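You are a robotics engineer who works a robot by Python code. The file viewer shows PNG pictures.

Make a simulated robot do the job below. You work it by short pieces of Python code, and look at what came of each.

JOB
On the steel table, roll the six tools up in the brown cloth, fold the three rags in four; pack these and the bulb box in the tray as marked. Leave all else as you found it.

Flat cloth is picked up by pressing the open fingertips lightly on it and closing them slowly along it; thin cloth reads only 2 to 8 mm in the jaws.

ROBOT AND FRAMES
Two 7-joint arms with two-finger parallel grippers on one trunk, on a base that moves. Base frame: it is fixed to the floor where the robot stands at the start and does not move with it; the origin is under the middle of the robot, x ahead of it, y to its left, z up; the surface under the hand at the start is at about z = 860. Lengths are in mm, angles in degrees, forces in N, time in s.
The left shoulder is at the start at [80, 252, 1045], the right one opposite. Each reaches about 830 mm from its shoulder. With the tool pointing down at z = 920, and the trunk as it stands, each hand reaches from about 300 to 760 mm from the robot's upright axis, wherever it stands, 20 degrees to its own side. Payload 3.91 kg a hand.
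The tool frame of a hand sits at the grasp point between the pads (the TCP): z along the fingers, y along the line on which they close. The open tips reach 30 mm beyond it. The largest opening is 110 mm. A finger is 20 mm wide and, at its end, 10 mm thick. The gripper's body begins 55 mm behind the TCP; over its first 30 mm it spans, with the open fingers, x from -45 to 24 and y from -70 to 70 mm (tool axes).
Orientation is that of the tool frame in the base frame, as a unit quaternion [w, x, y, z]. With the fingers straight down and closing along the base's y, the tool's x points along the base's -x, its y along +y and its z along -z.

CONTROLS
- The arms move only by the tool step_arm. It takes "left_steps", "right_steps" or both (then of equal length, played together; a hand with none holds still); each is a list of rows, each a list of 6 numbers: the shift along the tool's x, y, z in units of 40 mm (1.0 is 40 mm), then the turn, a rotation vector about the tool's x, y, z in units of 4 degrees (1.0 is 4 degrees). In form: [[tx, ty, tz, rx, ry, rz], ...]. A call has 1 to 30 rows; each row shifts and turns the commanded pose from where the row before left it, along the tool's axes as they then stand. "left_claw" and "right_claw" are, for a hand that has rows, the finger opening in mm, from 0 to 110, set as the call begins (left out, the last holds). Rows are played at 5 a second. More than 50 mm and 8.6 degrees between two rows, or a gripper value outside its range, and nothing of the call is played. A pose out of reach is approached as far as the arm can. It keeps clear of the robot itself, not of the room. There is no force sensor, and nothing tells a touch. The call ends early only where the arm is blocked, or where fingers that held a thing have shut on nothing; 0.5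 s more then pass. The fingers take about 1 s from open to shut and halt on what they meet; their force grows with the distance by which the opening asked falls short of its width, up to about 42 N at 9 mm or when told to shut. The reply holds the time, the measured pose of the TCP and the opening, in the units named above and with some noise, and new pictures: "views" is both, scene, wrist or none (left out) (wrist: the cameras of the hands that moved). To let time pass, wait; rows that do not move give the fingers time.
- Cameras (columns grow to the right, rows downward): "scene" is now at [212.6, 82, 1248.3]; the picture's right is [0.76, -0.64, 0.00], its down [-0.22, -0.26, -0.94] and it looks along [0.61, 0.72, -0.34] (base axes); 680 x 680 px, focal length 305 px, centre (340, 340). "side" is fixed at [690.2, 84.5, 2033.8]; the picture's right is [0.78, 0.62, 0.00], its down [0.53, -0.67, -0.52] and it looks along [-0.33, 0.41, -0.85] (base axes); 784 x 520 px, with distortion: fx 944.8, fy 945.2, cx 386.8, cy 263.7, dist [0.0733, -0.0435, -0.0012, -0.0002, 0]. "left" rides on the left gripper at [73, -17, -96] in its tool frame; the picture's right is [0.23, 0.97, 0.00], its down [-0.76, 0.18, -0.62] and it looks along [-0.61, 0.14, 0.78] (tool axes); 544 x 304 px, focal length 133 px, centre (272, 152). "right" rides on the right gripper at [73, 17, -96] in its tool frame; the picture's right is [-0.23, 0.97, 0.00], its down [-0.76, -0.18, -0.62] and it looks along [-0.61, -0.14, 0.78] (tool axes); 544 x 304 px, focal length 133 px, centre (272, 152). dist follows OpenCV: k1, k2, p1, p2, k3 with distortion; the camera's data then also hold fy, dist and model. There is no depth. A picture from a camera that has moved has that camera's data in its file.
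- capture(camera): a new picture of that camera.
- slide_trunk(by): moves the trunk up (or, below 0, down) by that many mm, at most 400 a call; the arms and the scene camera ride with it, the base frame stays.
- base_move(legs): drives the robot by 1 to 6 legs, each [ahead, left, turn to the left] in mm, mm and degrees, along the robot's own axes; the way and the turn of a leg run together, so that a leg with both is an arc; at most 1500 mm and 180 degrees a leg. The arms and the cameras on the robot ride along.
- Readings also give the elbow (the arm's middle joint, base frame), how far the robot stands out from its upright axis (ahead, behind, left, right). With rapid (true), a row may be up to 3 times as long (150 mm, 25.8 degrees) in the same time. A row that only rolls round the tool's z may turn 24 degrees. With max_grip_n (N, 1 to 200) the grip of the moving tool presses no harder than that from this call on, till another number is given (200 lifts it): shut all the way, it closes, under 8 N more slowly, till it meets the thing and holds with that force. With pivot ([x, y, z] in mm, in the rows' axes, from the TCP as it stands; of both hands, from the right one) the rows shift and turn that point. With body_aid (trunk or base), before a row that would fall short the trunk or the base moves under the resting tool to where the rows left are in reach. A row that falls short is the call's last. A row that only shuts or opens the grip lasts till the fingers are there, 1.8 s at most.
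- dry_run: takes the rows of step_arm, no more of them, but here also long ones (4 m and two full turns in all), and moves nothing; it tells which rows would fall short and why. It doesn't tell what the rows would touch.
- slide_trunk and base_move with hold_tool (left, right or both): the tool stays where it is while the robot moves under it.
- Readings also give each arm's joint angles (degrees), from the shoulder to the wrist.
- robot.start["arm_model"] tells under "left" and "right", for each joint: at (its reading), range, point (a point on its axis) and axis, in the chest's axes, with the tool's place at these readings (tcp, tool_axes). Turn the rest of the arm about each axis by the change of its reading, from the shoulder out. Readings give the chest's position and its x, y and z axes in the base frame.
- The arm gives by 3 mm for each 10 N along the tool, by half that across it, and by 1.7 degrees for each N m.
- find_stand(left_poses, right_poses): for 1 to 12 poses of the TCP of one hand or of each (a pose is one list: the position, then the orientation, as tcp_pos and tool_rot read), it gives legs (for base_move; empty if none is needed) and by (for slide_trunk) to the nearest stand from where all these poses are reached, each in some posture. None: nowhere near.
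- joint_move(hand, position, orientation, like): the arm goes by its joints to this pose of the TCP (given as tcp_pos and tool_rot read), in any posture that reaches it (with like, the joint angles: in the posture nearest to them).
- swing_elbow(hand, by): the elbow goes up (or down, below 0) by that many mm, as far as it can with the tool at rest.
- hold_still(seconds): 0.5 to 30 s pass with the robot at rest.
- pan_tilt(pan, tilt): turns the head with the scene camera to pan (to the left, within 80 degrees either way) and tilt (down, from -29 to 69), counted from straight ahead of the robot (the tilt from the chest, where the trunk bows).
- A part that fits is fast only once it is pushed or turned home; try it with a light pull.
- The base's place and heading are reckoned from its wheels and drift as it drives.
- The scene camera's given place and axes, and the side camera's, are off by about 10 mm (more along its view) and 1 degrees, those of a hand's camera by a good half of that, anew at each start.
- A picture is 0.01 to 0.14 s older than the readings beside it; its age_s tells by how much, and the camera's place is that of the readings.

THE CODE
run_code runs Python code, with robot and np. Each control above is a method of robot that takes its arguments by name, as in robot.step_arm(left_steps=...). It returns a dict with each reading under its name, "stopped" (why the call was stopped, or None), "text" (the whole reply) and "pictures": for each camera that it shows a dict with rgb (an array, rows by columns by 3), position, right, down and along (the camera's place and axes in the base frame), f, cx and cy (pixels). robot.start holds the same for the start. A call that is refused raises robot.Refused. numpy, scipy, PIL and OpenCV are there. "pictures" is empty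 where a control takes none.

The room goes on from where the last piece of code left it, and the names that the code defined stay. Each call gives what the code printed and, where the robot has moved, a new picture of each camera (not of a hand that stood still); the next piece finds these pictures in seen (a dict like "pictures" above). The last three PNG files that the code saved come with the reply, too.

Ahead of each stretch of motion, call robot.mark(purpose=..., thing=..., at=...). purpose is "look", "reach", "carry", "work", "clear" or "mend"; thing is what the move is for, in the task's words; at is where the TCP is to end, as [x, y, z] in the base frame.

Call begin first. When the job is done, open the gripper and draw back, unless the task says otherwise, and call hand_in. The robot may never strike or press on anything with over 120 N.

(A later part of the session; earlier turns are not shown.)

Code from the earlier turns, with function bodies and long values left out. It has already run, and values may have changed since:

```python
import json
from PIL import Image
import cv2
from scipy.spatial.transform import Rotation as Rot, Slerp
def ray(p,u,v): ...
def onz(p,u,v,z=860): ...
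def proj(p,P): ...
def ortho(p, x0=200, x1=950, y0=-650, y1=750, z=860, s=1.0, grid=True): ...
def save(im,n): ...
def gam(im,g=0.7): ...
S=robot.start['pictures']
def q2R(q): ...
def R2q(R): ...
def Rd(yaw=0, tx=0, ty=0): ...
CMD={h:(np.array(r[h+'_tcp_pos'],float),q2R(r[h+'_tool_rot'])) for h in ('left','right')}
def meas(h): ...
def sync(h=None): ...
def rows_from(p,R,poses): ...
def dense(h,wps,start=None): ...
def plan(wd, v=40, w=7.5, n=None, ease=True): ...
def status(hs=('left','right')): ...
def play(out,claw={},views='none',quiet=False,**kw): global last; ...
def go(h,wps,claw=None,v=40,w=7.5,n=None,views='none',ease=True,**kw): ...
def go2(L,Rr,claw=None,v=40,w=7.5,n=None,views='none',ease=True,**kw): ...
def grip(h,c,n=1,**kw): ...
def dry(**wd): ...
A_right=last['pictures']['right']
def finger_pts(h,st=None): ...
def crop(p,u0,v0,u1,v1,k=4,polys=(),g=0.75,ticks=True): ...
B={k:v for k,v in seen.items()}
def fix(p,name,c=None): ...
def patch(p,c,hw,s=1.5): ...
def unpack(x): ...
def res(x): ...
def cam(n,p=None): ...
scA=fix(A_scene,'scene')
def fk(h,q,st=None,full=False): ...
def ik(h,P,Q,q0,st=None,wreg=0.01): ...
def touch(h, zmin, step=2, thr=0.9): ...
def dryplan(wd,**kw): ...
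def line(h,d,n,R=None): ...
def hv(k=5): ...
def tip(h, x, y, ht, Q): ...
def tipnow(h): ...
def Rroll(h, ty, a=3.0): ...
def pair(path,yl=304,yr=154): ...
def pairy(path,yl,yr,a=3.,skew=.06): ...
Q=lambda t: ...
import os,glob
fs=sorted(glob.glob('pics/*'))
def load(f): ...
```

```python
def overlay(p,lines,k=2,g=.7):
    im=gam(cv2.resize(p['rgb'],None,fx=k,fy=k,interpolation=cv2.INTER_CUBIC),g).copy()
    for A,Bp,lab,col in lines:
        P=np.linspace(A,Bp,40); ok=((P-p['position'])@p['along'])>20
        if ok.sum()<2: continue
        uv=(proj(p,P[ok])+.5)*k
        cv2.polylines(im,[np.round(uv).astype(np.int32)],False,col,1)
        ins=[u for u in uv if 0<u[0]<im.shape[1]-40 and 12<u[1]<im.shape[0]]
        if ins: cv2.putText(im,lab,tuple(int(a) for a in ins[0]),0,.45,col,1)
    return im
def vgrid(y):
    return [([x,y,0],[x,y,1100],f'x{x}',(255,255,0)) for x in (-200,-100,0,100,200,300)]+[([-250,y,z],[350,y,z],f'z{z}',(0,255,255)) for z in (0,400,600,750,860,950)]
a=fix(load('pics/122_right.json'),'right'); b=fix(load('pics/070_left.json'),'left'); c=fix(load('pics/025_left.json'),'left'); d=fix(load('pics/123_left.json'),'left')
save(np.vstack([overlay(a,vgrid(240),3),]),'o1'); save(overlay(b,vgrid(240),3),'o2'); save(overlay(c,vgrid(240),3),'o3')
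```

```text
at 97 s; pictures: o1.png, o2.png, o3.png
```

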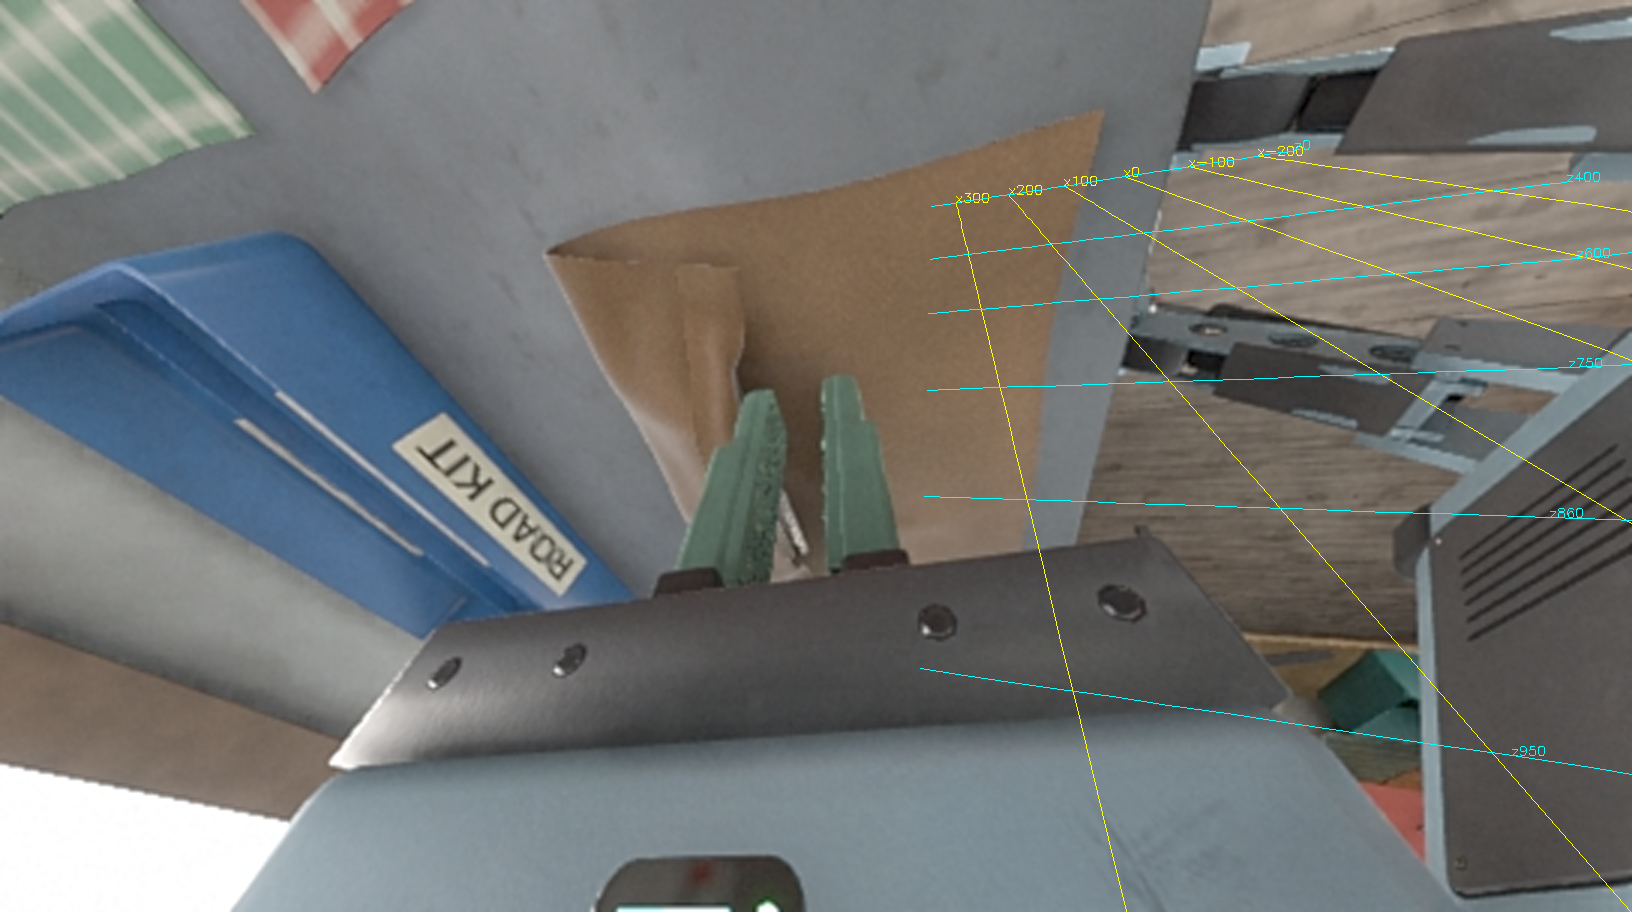

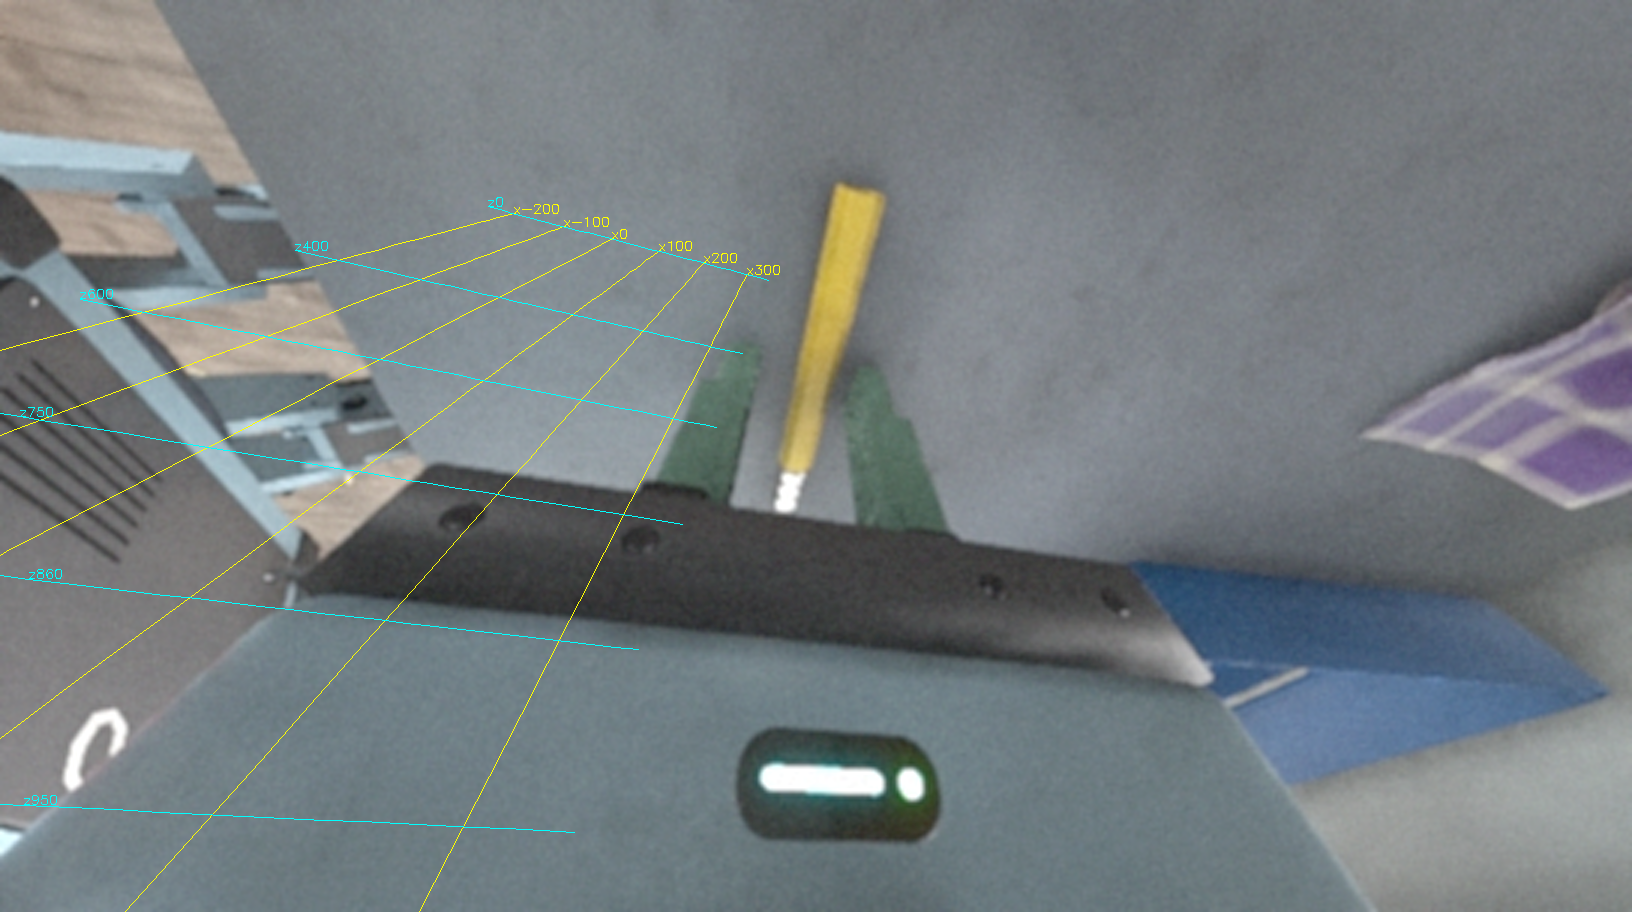

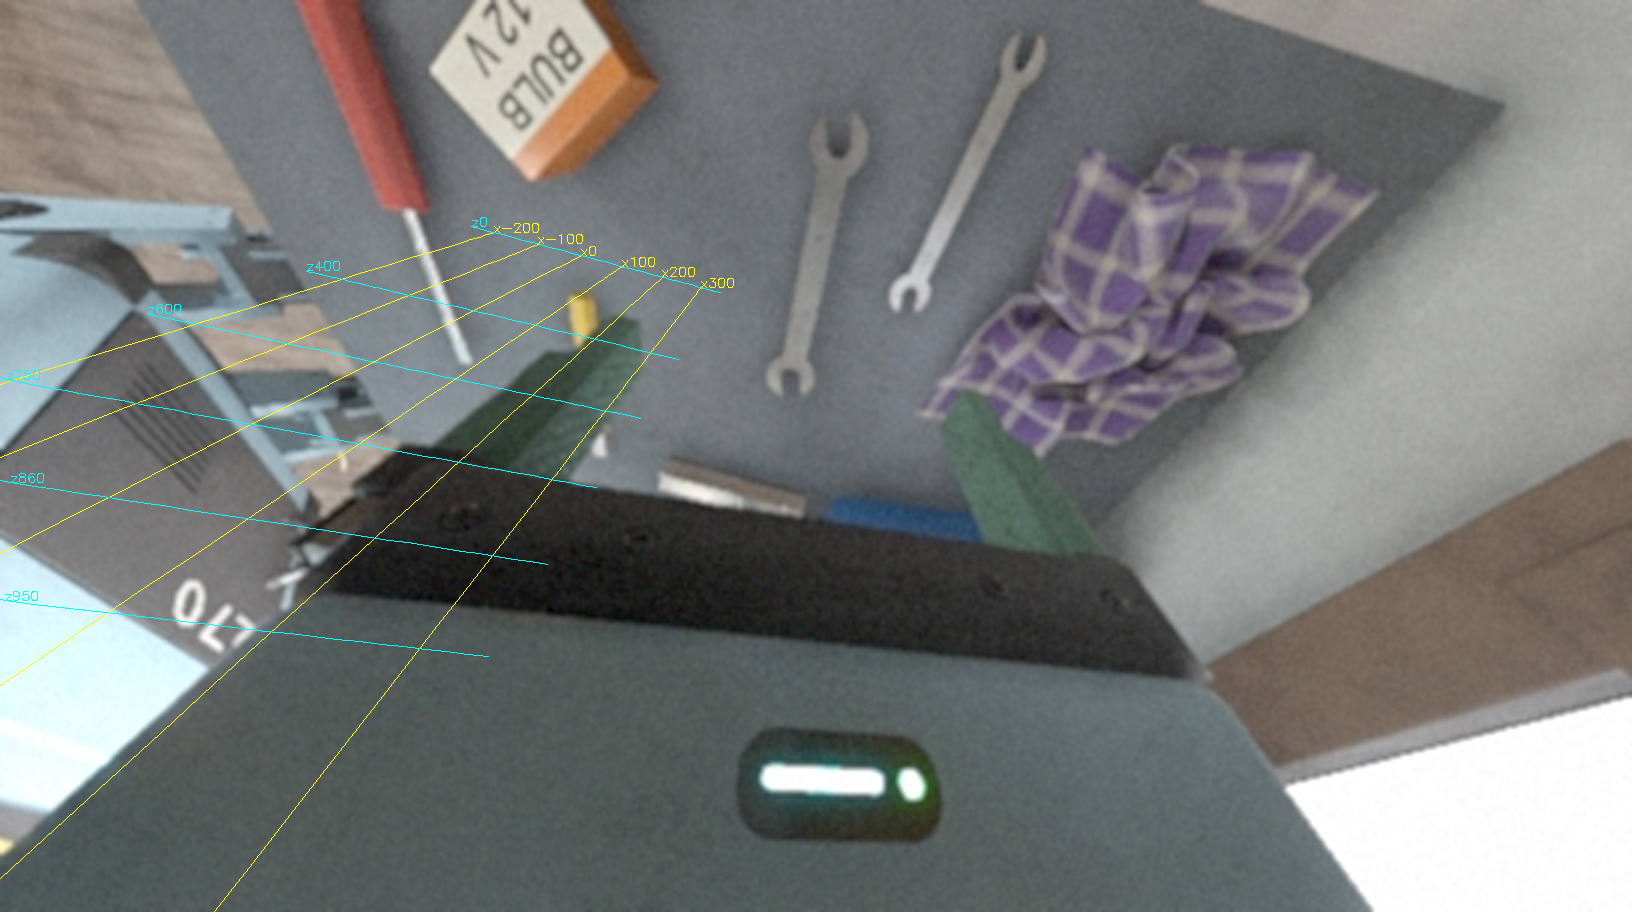

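```python
def tri(*obs):
    A=np.zeros((3,3));bb=np.zeros(3)
    for p,u,v in obs:
        dd=ray(p,u,v); M=np.eye(3)-np.outer(dd,dd); A+=M; bb+=M@p['position']
    X=np.linalg.solve(A,bb); return X,[np.round(proj(p,X)-[u,v],1) for p,u,v in obs]
print('lower-left screw',tri((a,1438/3,541/3),(b,35/3,300/3)))
print('upper-left corner',tri((a,1455/3,890/3),(c,-8/3,470/3)))
e=fix(load('pics/134_left.json'),'left'); f=fix(load('pics/133_right.json'),'right')
for z in (0,100,200): print(z,'wheel L',onz(e,297,28,z),'wheel R',onz(f,265,19,z),'leg',onz(e,316,74,z),onz(f,223,80,z))
print('red',tri((f,345,86),(fix(S['left'],'left'),237,94)))
save(np.vstack([gam(cv2.resize(e['rgb'][:130],None,fx=3,fy=3)),gam(cv2.resize(f['rgb'][:130],None,fx=3,fy=3))]),'o1')
```

```text
lower-left screw (array([ 16.62, 361.21, 769.52]), [array([1.3, 0.7]), array([ 2.3, -0. ])])
upper-left corner (array([129.15, 377.84, 945.73]), [array([-7.4, -7.6]), array([-8.4,  2.6])])
0 wheel L [123.51 407.67   0.  ] wheel R [115.15 105.1    0.  ] leg [282.85 617.45   0.  ] [ 344.82 -230.86    0.  ]
100 wheel L [133.38 397.54 100.  ] wheel R [127.1  107.83 100.  ] leg [276.55 586.04 100.  ] [ 333.42 -193.98  100.  ]
200 wheel L [143.24 387.4  200.  ] wheel R [139.04 110.56 200.  ] leg [270.25 554.62 200.  ] [ 322.01 -157.1   200.  ]
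red (array([431.28, 435.13, 292.57]), [array([-0. , -2.1]), array([-0.1,  1.5])])
at 97 s; pictures: o1.png
```

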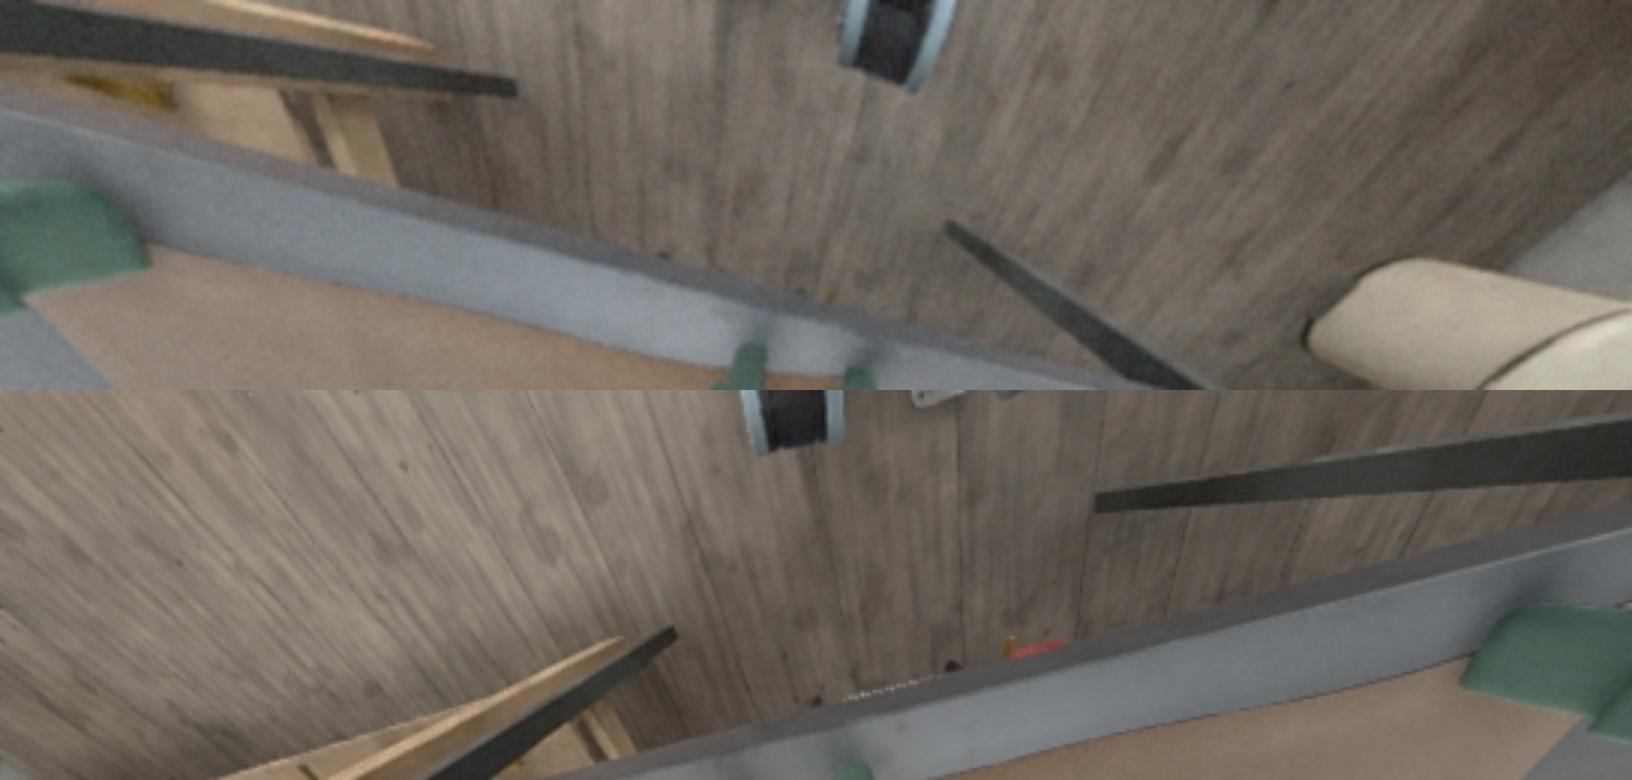

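```python
r0=fix(S['right'],'right'); r1=fix(A_right,'right'); r2=fix(B['right'],'right')
save(np.hstack([crop(r0,0,0,200,304,3.4),crop(r1,0,0,260,304,3.4)]),'c1')
save(crop(scA,460,120,680,600,2.2),'c2')
```

```text
at 97 s; pictures: c1.png, c2.png
```

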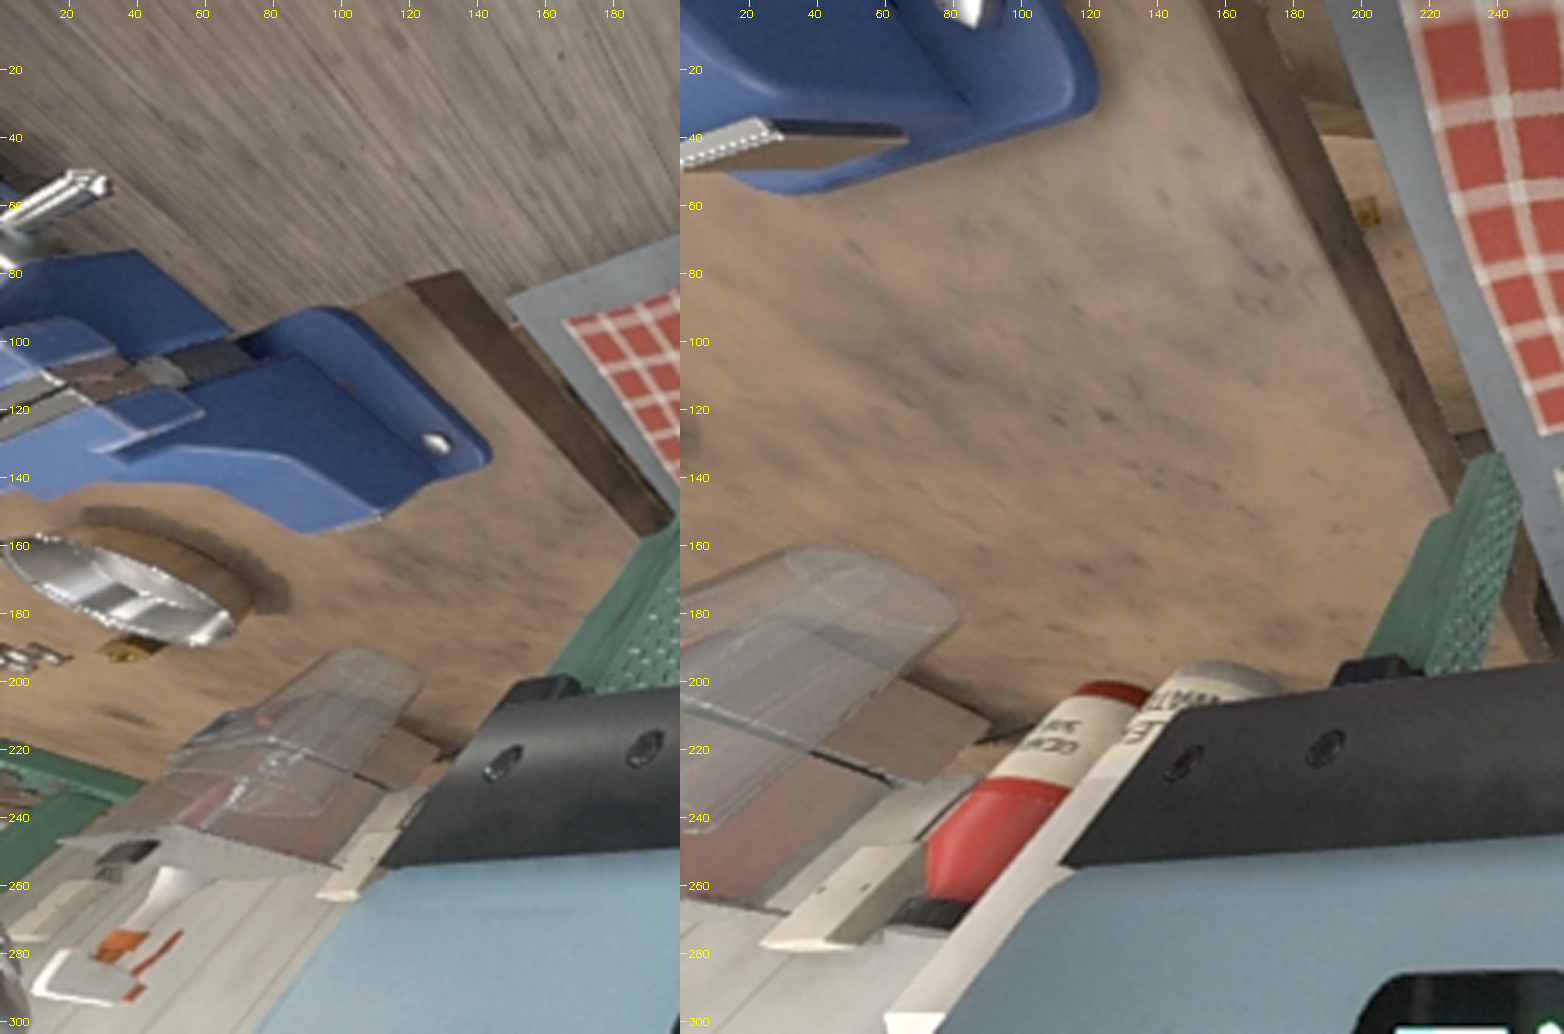

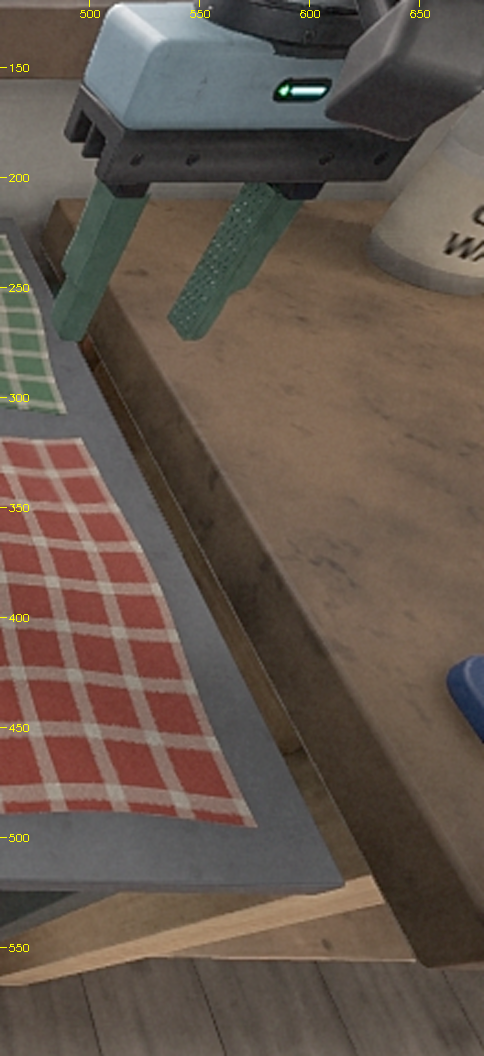

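```python
print('bolt',tri((r0,128,130),(r1,86,3)))
print('base corner',tri((r0,144,134),(r1,122,29),(scA,664,428)))
print('anvil corner',tri((r0,112,151),(r1,30,39)))
print('bench near corner',tri((r0,120,83),(scA,653,559)))
for y in (-330,-350,-370,-400):
    for nm,uv in (('jaw top near',(31,103)),('jaw top far',(40,127)),('shoulder',(59,120)),('handle',(26,52))):
        dd=ray(r0,*uv); print(y,nm,(r0['position']+dd*(y-r0['position'][1])/dd[1]).round(),end=' | ')
    print()
print('can',onz(scA,628,237,900),onz(scA,665,253,900))
def st_at(x,y,hd=0):
    Rz=Rot.from_euler('z',hd,degrees=True)
    return {'chest position':Rz.apply([63,0,1056.5])+[x,y,0],'chest axes':Rz.apply(np.array([[0.8365,0,-.548],[0,1,0],[.548,0,.8365]]))}
st=st_at(100,40)
qn=np.array([130,35,-90,100,97,-91,30.])
for h,P,Q in [('right',[444,-210,896],Rd(90)),('right',[444,-210,1030],Rd(90)),('right',[730,-195,896],Rd(90)),('left',[730,30,886],Rd(-90)),('right',[460,-90,896],Rd(0)),('left',[560,-90,886],Rd(-180)),('right',[655,215,900],Rd(0,0,-12)),('left',[755,100,890],Rd(-180)),('left',[755,100,1060],Rd(-180))]:
    q,e=ik(h,np.array(P),Q,qn,st); print(h,P,q.round(),round(e,1),fk(h,q,st,True)[2][3].round())
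```

```text
bolt (array([ 381.37, -360.9 ,  894.17]), [array([ 1.1, -0.1]), array([-2.9, -1.2])])
base corner (array([ 405.  , -347.61,  878.66]), [array([ 0.7, -0.5]), array([ 0.1, -0.1]), array([ 2.3, -1. ])])
anvil corner (array([ 410.87, -401.89,  937.9 ]), [array([-0.2,  0.1]), array([0.8, 0.1])])
bench near corner (array([ 276.37, -232.46,  927.33]), [array([ 1.6, -5.9]), array([  8.1, -12.2])])
-330 jaw top near [ 279. -330.  999.] | -330 jaw top far [ 311. -330. 1019.] | -330 shoulder [ 310. -330.  994.] | -330 handle [ 216. -330.  946.] | 
-350 jaw top near [ 278. -350.  988.] | -350 jaw top far [ 312. -350. 1009.] | -350 shoulder [ 311. -350.  983.] | -350 handle [ 212. -350.  932.] | 
-370 jaw top near [ 278. -370.  978.] | -370 jaw top far [ 313. -370.  999.] | -370 shoulder [ 312. -370.  972.] | -370 handle [ 208. -370.  919.] | 
-400 jaw top near [ 277. -400.  962.] | -400 jaw top far [ 314. -400.  985.] | -400 shoulder [ 314. -400.  956.] | -400 handle [ 202. -400.  899.] | 
can [ 777.44 -476.68  900.  ] [ 729.8  -514.38  900.  ]
right [444, -210, 896] [130.  65. -88. 142.  98. -93. -13.] 0.0 [ 345. -502. 1066.]
right [444, -210, 1030] [ 140.   60.  -71.  132.  120. -108.  -12.] 0.0 [ 359. -486. 1111.]
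right [730, -195, 896] [128.  33. -91.  72.  94. -93. -50.] 0.0 [ 474. -368. 1071.]
left [730, 30, 886] [127.  -3. -92.  47.  94. -91. -40.] 0.0 [ 510.  246. 1067.]
right [460, -90, 896] [133.  39. -92. 134.  99. -88.  94.] 0.0 [ 453. -399. 1093.]
left [560, -90, 886] [127.  -8. -89.  77.  94. -91. -95.] 0.0 [ 504.  213. 1068.]
right [655, 215, 900] [129. -21. -90.  48.  84. -87.  70.] 2.0 [ 478.  -65. 1073.]
left [755, 100, 890] [ 127.    5.  -91.   49.   93.  -92. -136.] 0.0 [ 513.  291. 1067.]
left [755, 100, 1060] [ 142.   -7.  -87.   22.   97. -108. -150.] 0.1 [ 488.  221. 1153.]
at 97 s; pictures: none, as the robot has not moved
```

```python
robot.mark(purpose="reach", thing="red rag", at=[640,-88,1040])
last=robot.slide_trunk(by=80); print(last['text']); sync()
```

```text
clock: 98.3
left_tcp_pos: [539.5, 350.8, 1028.7]
left_tool_rot: [-0.069, -0.026, 0.997, -0.001]
left_grip_width: 26.0
left_joint angles: [113.5, 20.2, -66.1, 80.9, 89.4, -114.9, 64.2]
left_elbow: [388.2, 581.0, 1109.0]
right_tcp_pos: [549.4, 110.3, 1038.2]
right_tool_rot: [-0.07, -0.024, 0.997, -0.002]
right_grip_width: 25.9
right_joint angles: [116.0, 21.7, -68.0, 78.5, 90.6, -115.1, 55.3]
right_elbow: [386.9, -109.0, 1122.0]
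trunk travel left (down, up): [-387.0, 127.0]
robot x, y, heading: [2.8, 237.7, 0.0]
stands out: [630.0, 300.0, 420.0, 430.0]
chest position: [49.5, 239.9, 1131.9]
chest axes: [[0.8827, 0.0004, -0.4699], [-0.0004, 1.0, 0.0], [0.4699, 0.0002, 0.8827]]
head pan, tilt: [5.1, 49.9]
at 98 s; pictures: scene, right, left, side
```

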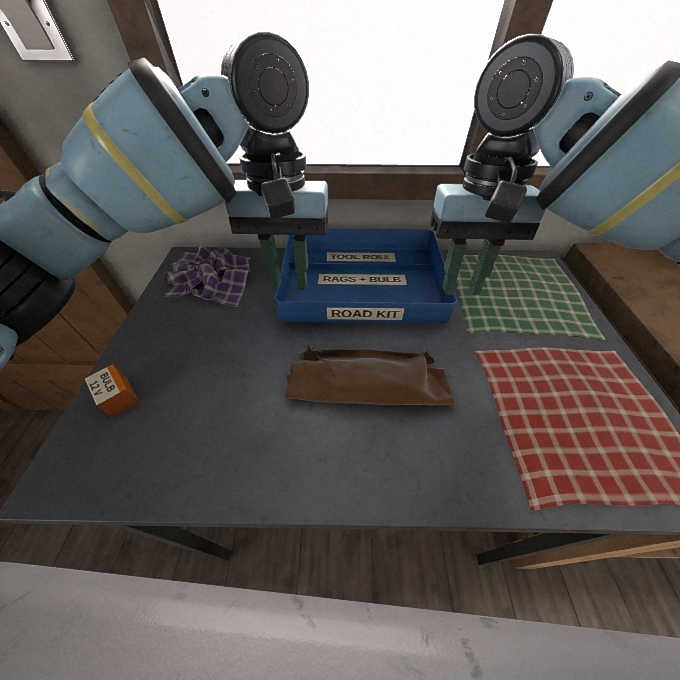

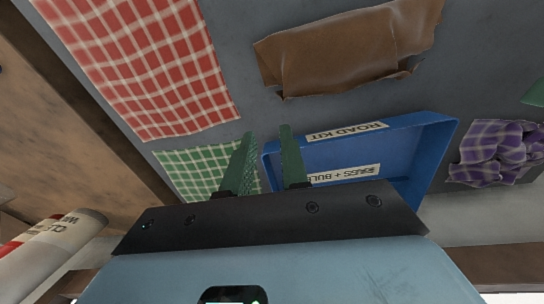

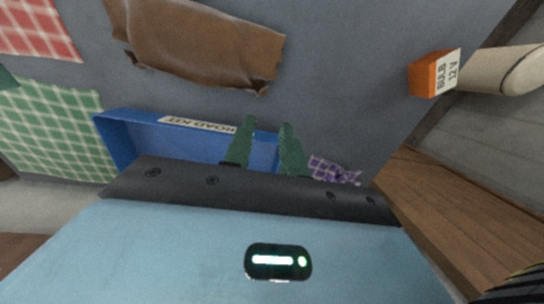

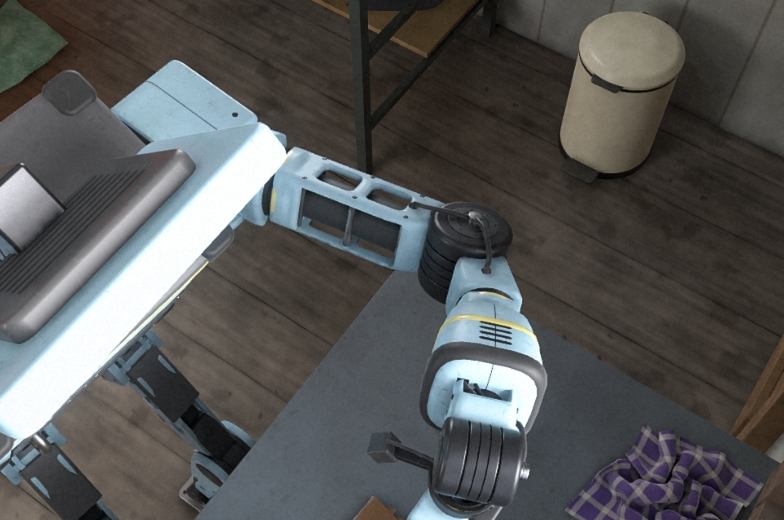

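```python
robot.mark(purpose="reach", thing="red rag", at=[660,-88,1038])
last=robot.base_move(legs=[[112,-198,0]]); print(last['text']); sync()
last=robot.pan_tilt(pan=-10,tilt=62); print(last['head pan, tilt'],last.get('cut short'))
sc=cam('scene'); rt=cam('right'); lf=cam('left')
save(np.hstack([gam(ortho(sc,270,900,-280,150,862,1.6)),gam(ortho(rt,270,900,-280,150,862,1.6))]),'o1')
```

```text
clock: 101.0
left_tcp_pos: [651.4, 155.2, 1029.7]
left_tool_rot: [-0.068, -0.026, 0.997, -0.001]
left_grip_width: 26.0
left_joint angles: [113.6, 20.2, -66.1, 80.9, 89.4, -114.9, 64.2]
left_elbow: [500.1, 386.1, 1110.1]
right_tcp_pos: [660.9, -85.6, 1039.1]
right_tool_rot: [-0.069, -0.023, 0.997, -0.002]
right_grip_width: 25.9
right_joint angles: [116.1, 21.7, -68.0, 78.6, 90.7, -115.1, 55.3]
right_elbow: [497.9, -304.9, 1122.8]
trunk travel left (down, up): [-387.0, 128.0]
robot x, y, heading: [113.0, 46.0, -0.0]
stands out: [630.0, 300.0, 420.0, 430.0]
chest position: [161.0, 44.2, 1132.0]
chest axes: [[0.8827, -0.0001, -0.4699], [0.0002, 1.0, 0.0003], [0.4699, -0.0004, 0.8827]]
head pan, tilt: [5.1, 49.9]
[-9.9, 62.1] None
at 102 s; pictures: scene, right, left, side, o1.png
```

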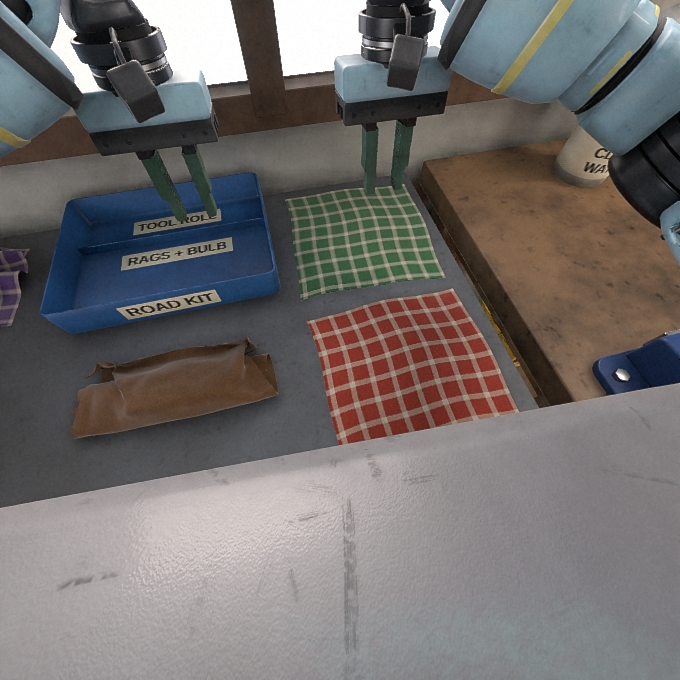

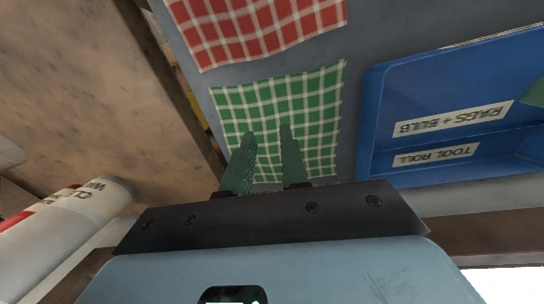

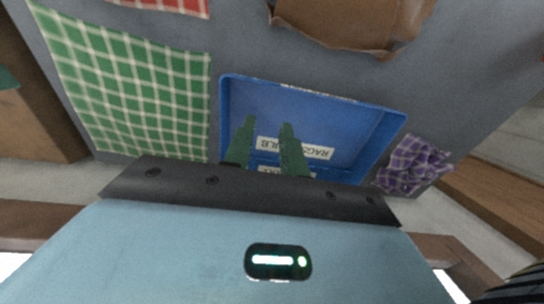

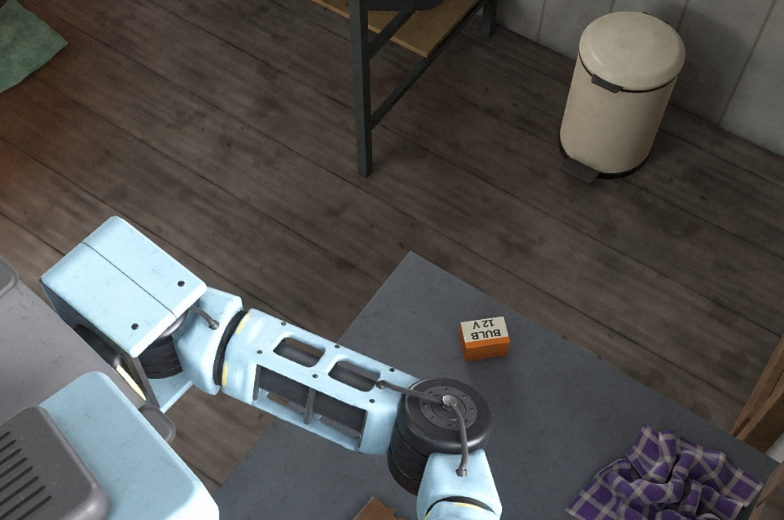

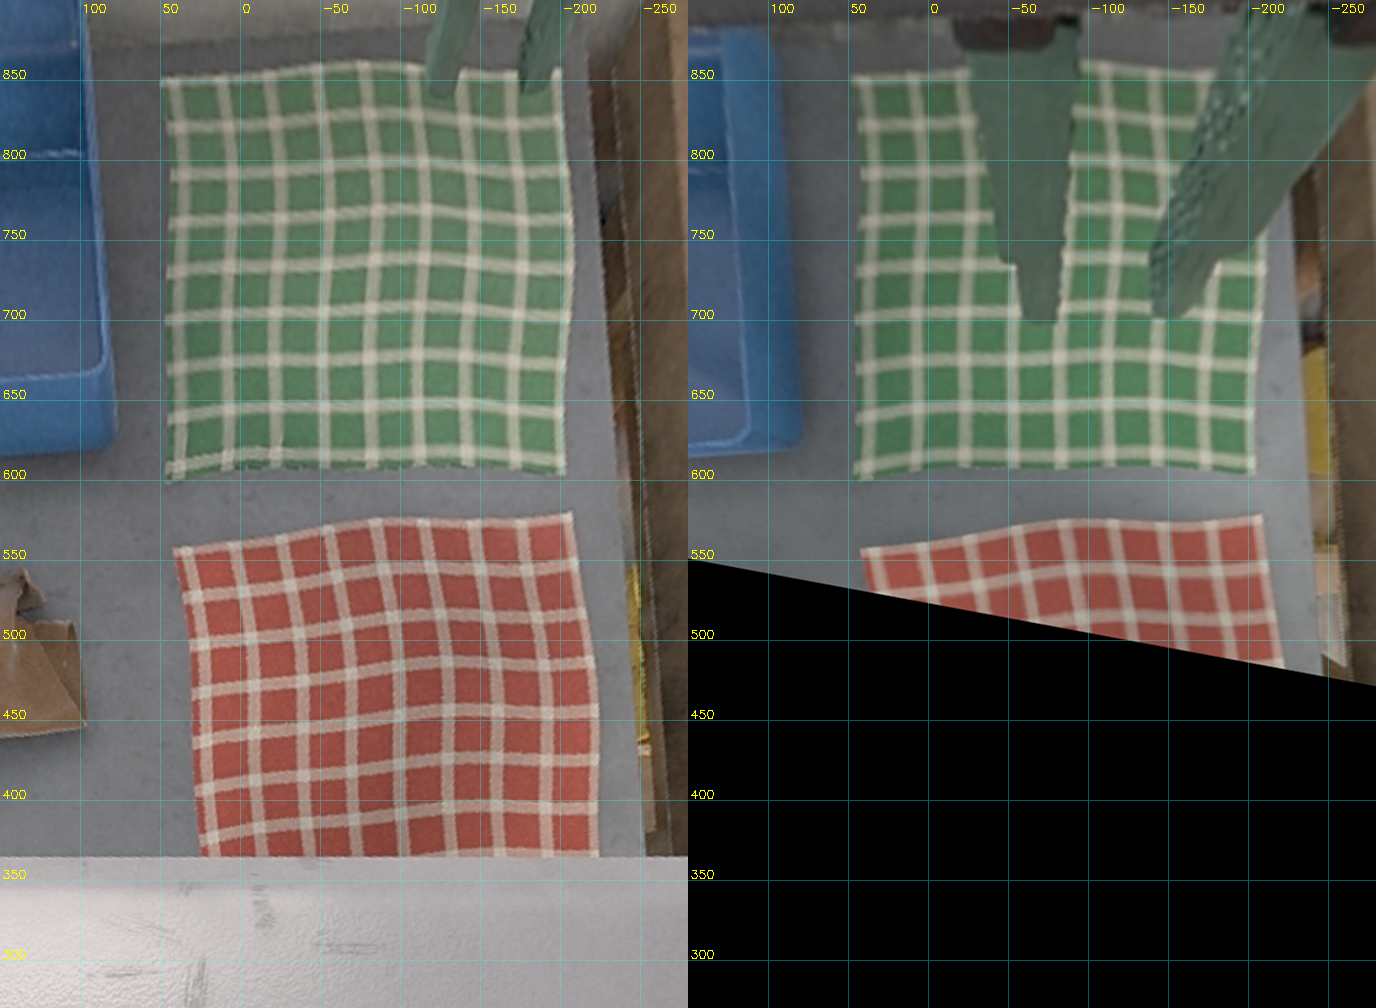

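```python
robot.mark(purpose="reach", thing="red rag, middle line", at=[445,-97,890])
a=4.5
L=[tip('left',560,95,110,Rd(-35)),tip('left',455,25,50,Rd(-80)),tip('left',436,17,22,Rd(-90+a))]
Rr=[tip('right',570,-140,115,Rd(40)),tip('right',470,-202,55,Rd(88)),tip('right',454,-211,22,Rd(90+a))]
if dryplan({'left':L,'right':Rr},v=35,w=8):
    go2(L,Rr,claw=30,v=35,w=8); print(last['right_elbow'],last['left_elbow']); hv(4)
    sc=cam('scene'); rt=cam('right'); lf=cam('left')
    save(np.hstack([gam(ortho(lf,290,600,-100,80,862,2.4)),gam(ortho(rt,290,600,-270,-90,862,2.4))]),'o1')
```

```text
dry: every row is in reach
left tcp [436.5  17.9 907.7] d [0.5 0.9 0.6] drot [0.2 0.2 0.1] grip 30.0 j [111.7, 8.7, -89.4, 118.1, 84.6, -92.8, 23.9]
right tcp [ 454.6 -210.9  916.7] d [0.6 0.1 0.1] drot [-0.2  0.1 -0. ] grip 29.9 j [108.3, 65.4, -83.0, 139.9, 86.1, -92.1, -20.2]
[343.1, -498.0, 1098.1] [509.7, 317.0, 1086.0]
at 106 s; pictures: scene, right, left, side, c1.png, o1.png
```

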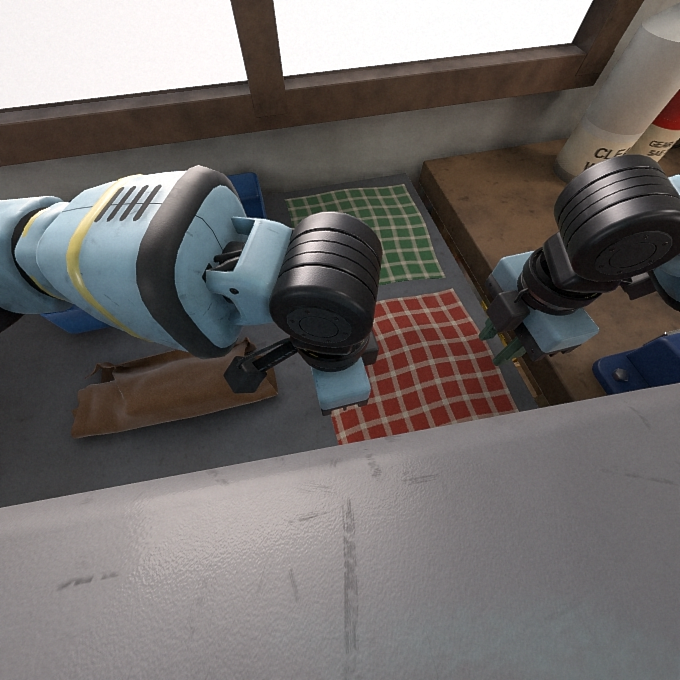

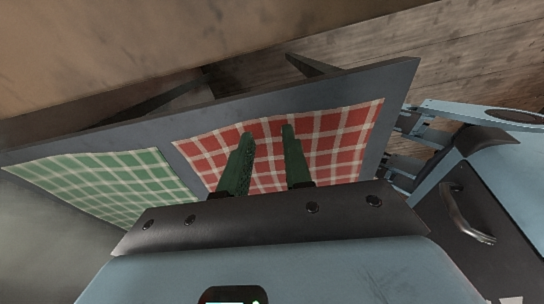

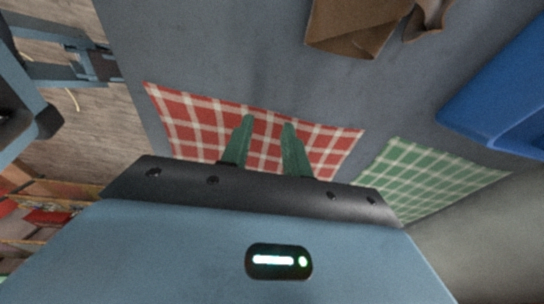

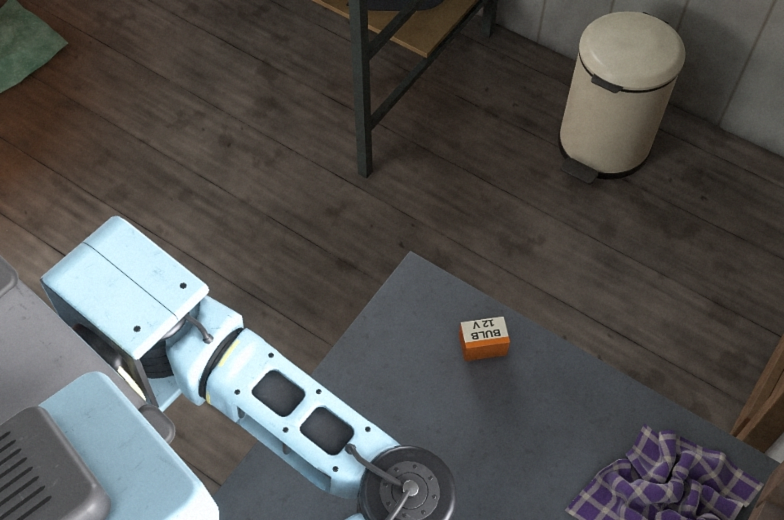

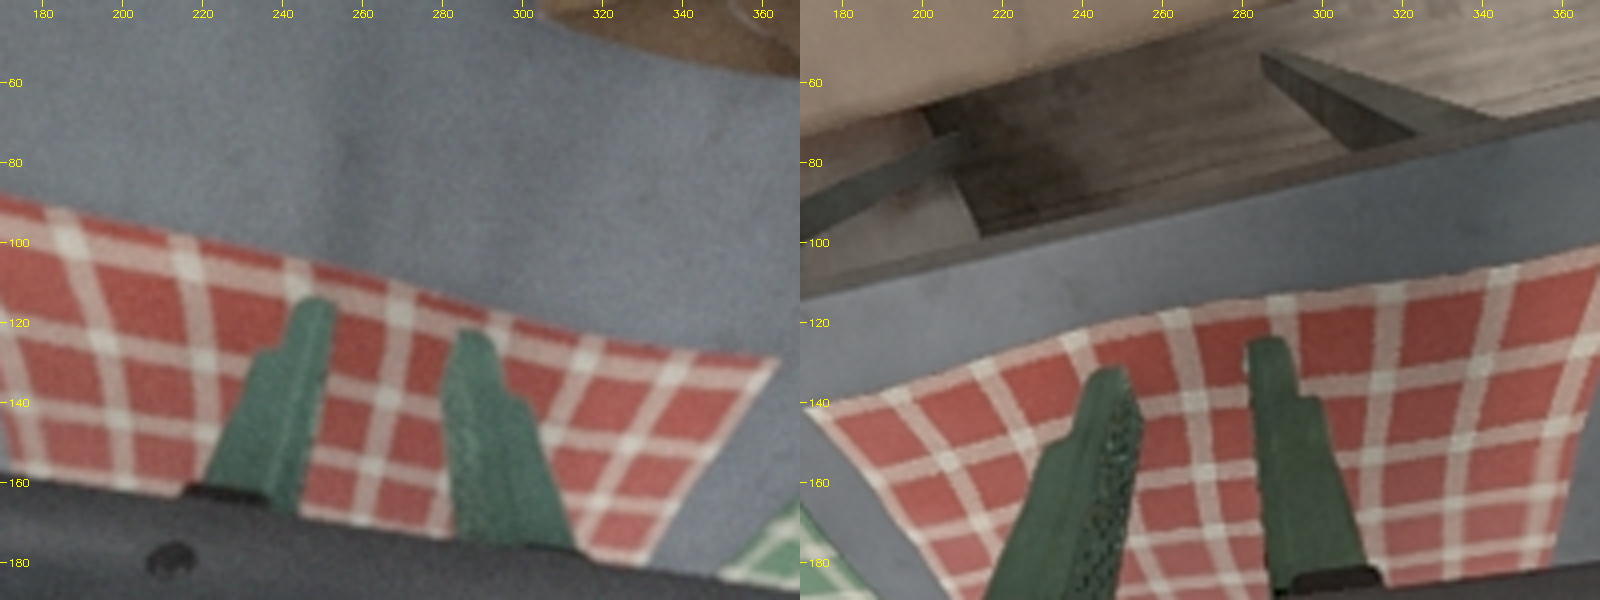

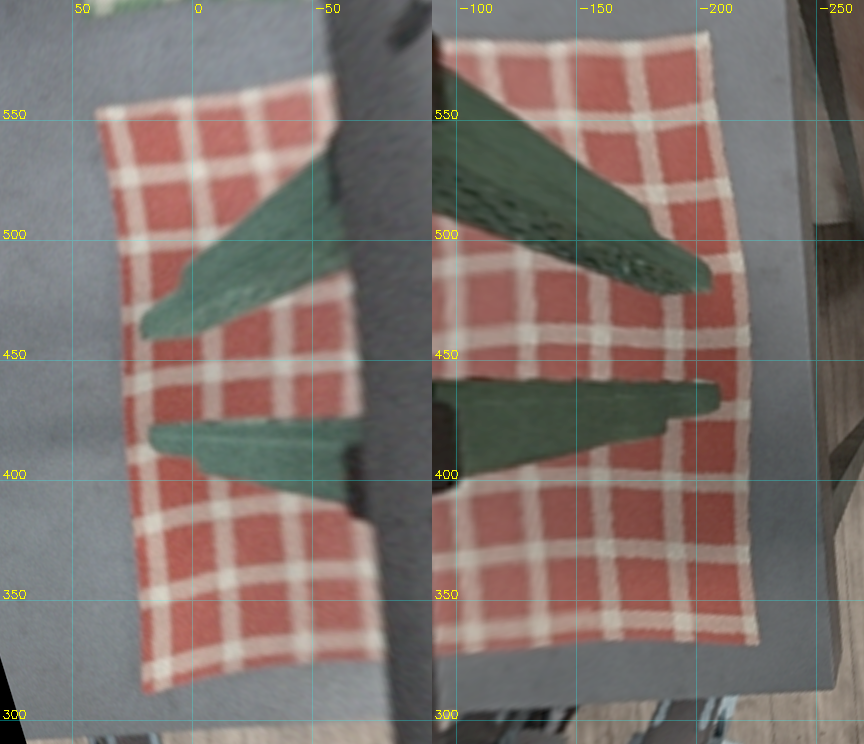

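```python
def press(hs,dep=1.5):
    # after touch(): leave each hand dep mm into its give
    return {h:(np.r_[CMD[h][0][:2],meas(h)[0][2]-dep],CMD[h][1]) for h in hs}
def pinch(hs,shift={},dep=1.5,n=5,force=30):
    P=press(hs,dep)
    play({h:[(P[h][0]+np.array(shift.get(h,[0,0,0]),float)*(i+1)/n,P[h][1]) for i in range(n)] for h in hs},{h:0 for h in hs},max_grip_n=7,quiet=True)
    grip(hs,0,n=1,max_grip_n=force)
go2([tip('left',437.5,15,0,Rd(-90+a))],[tip('right',458,-211,0,Rd(90+a))],n=3,quiet=True)
touch(['left','right'],878,thr=1.0,step=2)
status(); print(last['right_elbow'])
robot.mark(purpose="work", thing="red rag: pinch on the fold line", at=[447,-98,890])
pinch(['left','right']); hv(4)
```

```text
z [('right', np.float64(892.6), np.float64(895.0))]
left tcp [437.9  15.8 888.5] d [0.4 0.8 3.4] drot [ 0.2  0.  -0. ] grip 30.0 j [110.0, 8.4, -91.4, 117.1, 81.8, -91.6, 23.3]
right tcp [ 458.  -211.4  895. ] d [ 0.  -0.4  2.4] drot [-0.2 -0.1 -0. ] grip 29.8 j [105.4, 65.2, -84.6, 138.9, 81.8, -90.1, -20.9]
[341.9, -496.9, 1088.9]
left tcp [437.5  15.7 888.6] d [0.  0.7 1.6] drot [-0.3  0.1 -0. ] grip 1.8 j [109.8, 8.7, -91.2, 117.4, 81.7, -91.2, 23.2]
right tcp [ 458.2 -210.6  895.2] d [0.2 0.4 1.7] drot [-0.1 -0.3  0.3] grip 1.6 j [105.3, 65.1, -84.4, 139.0, 81.7, -90.1, -21.2]
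at 110 s; pictures: scene, right, left, side, c1.png
```

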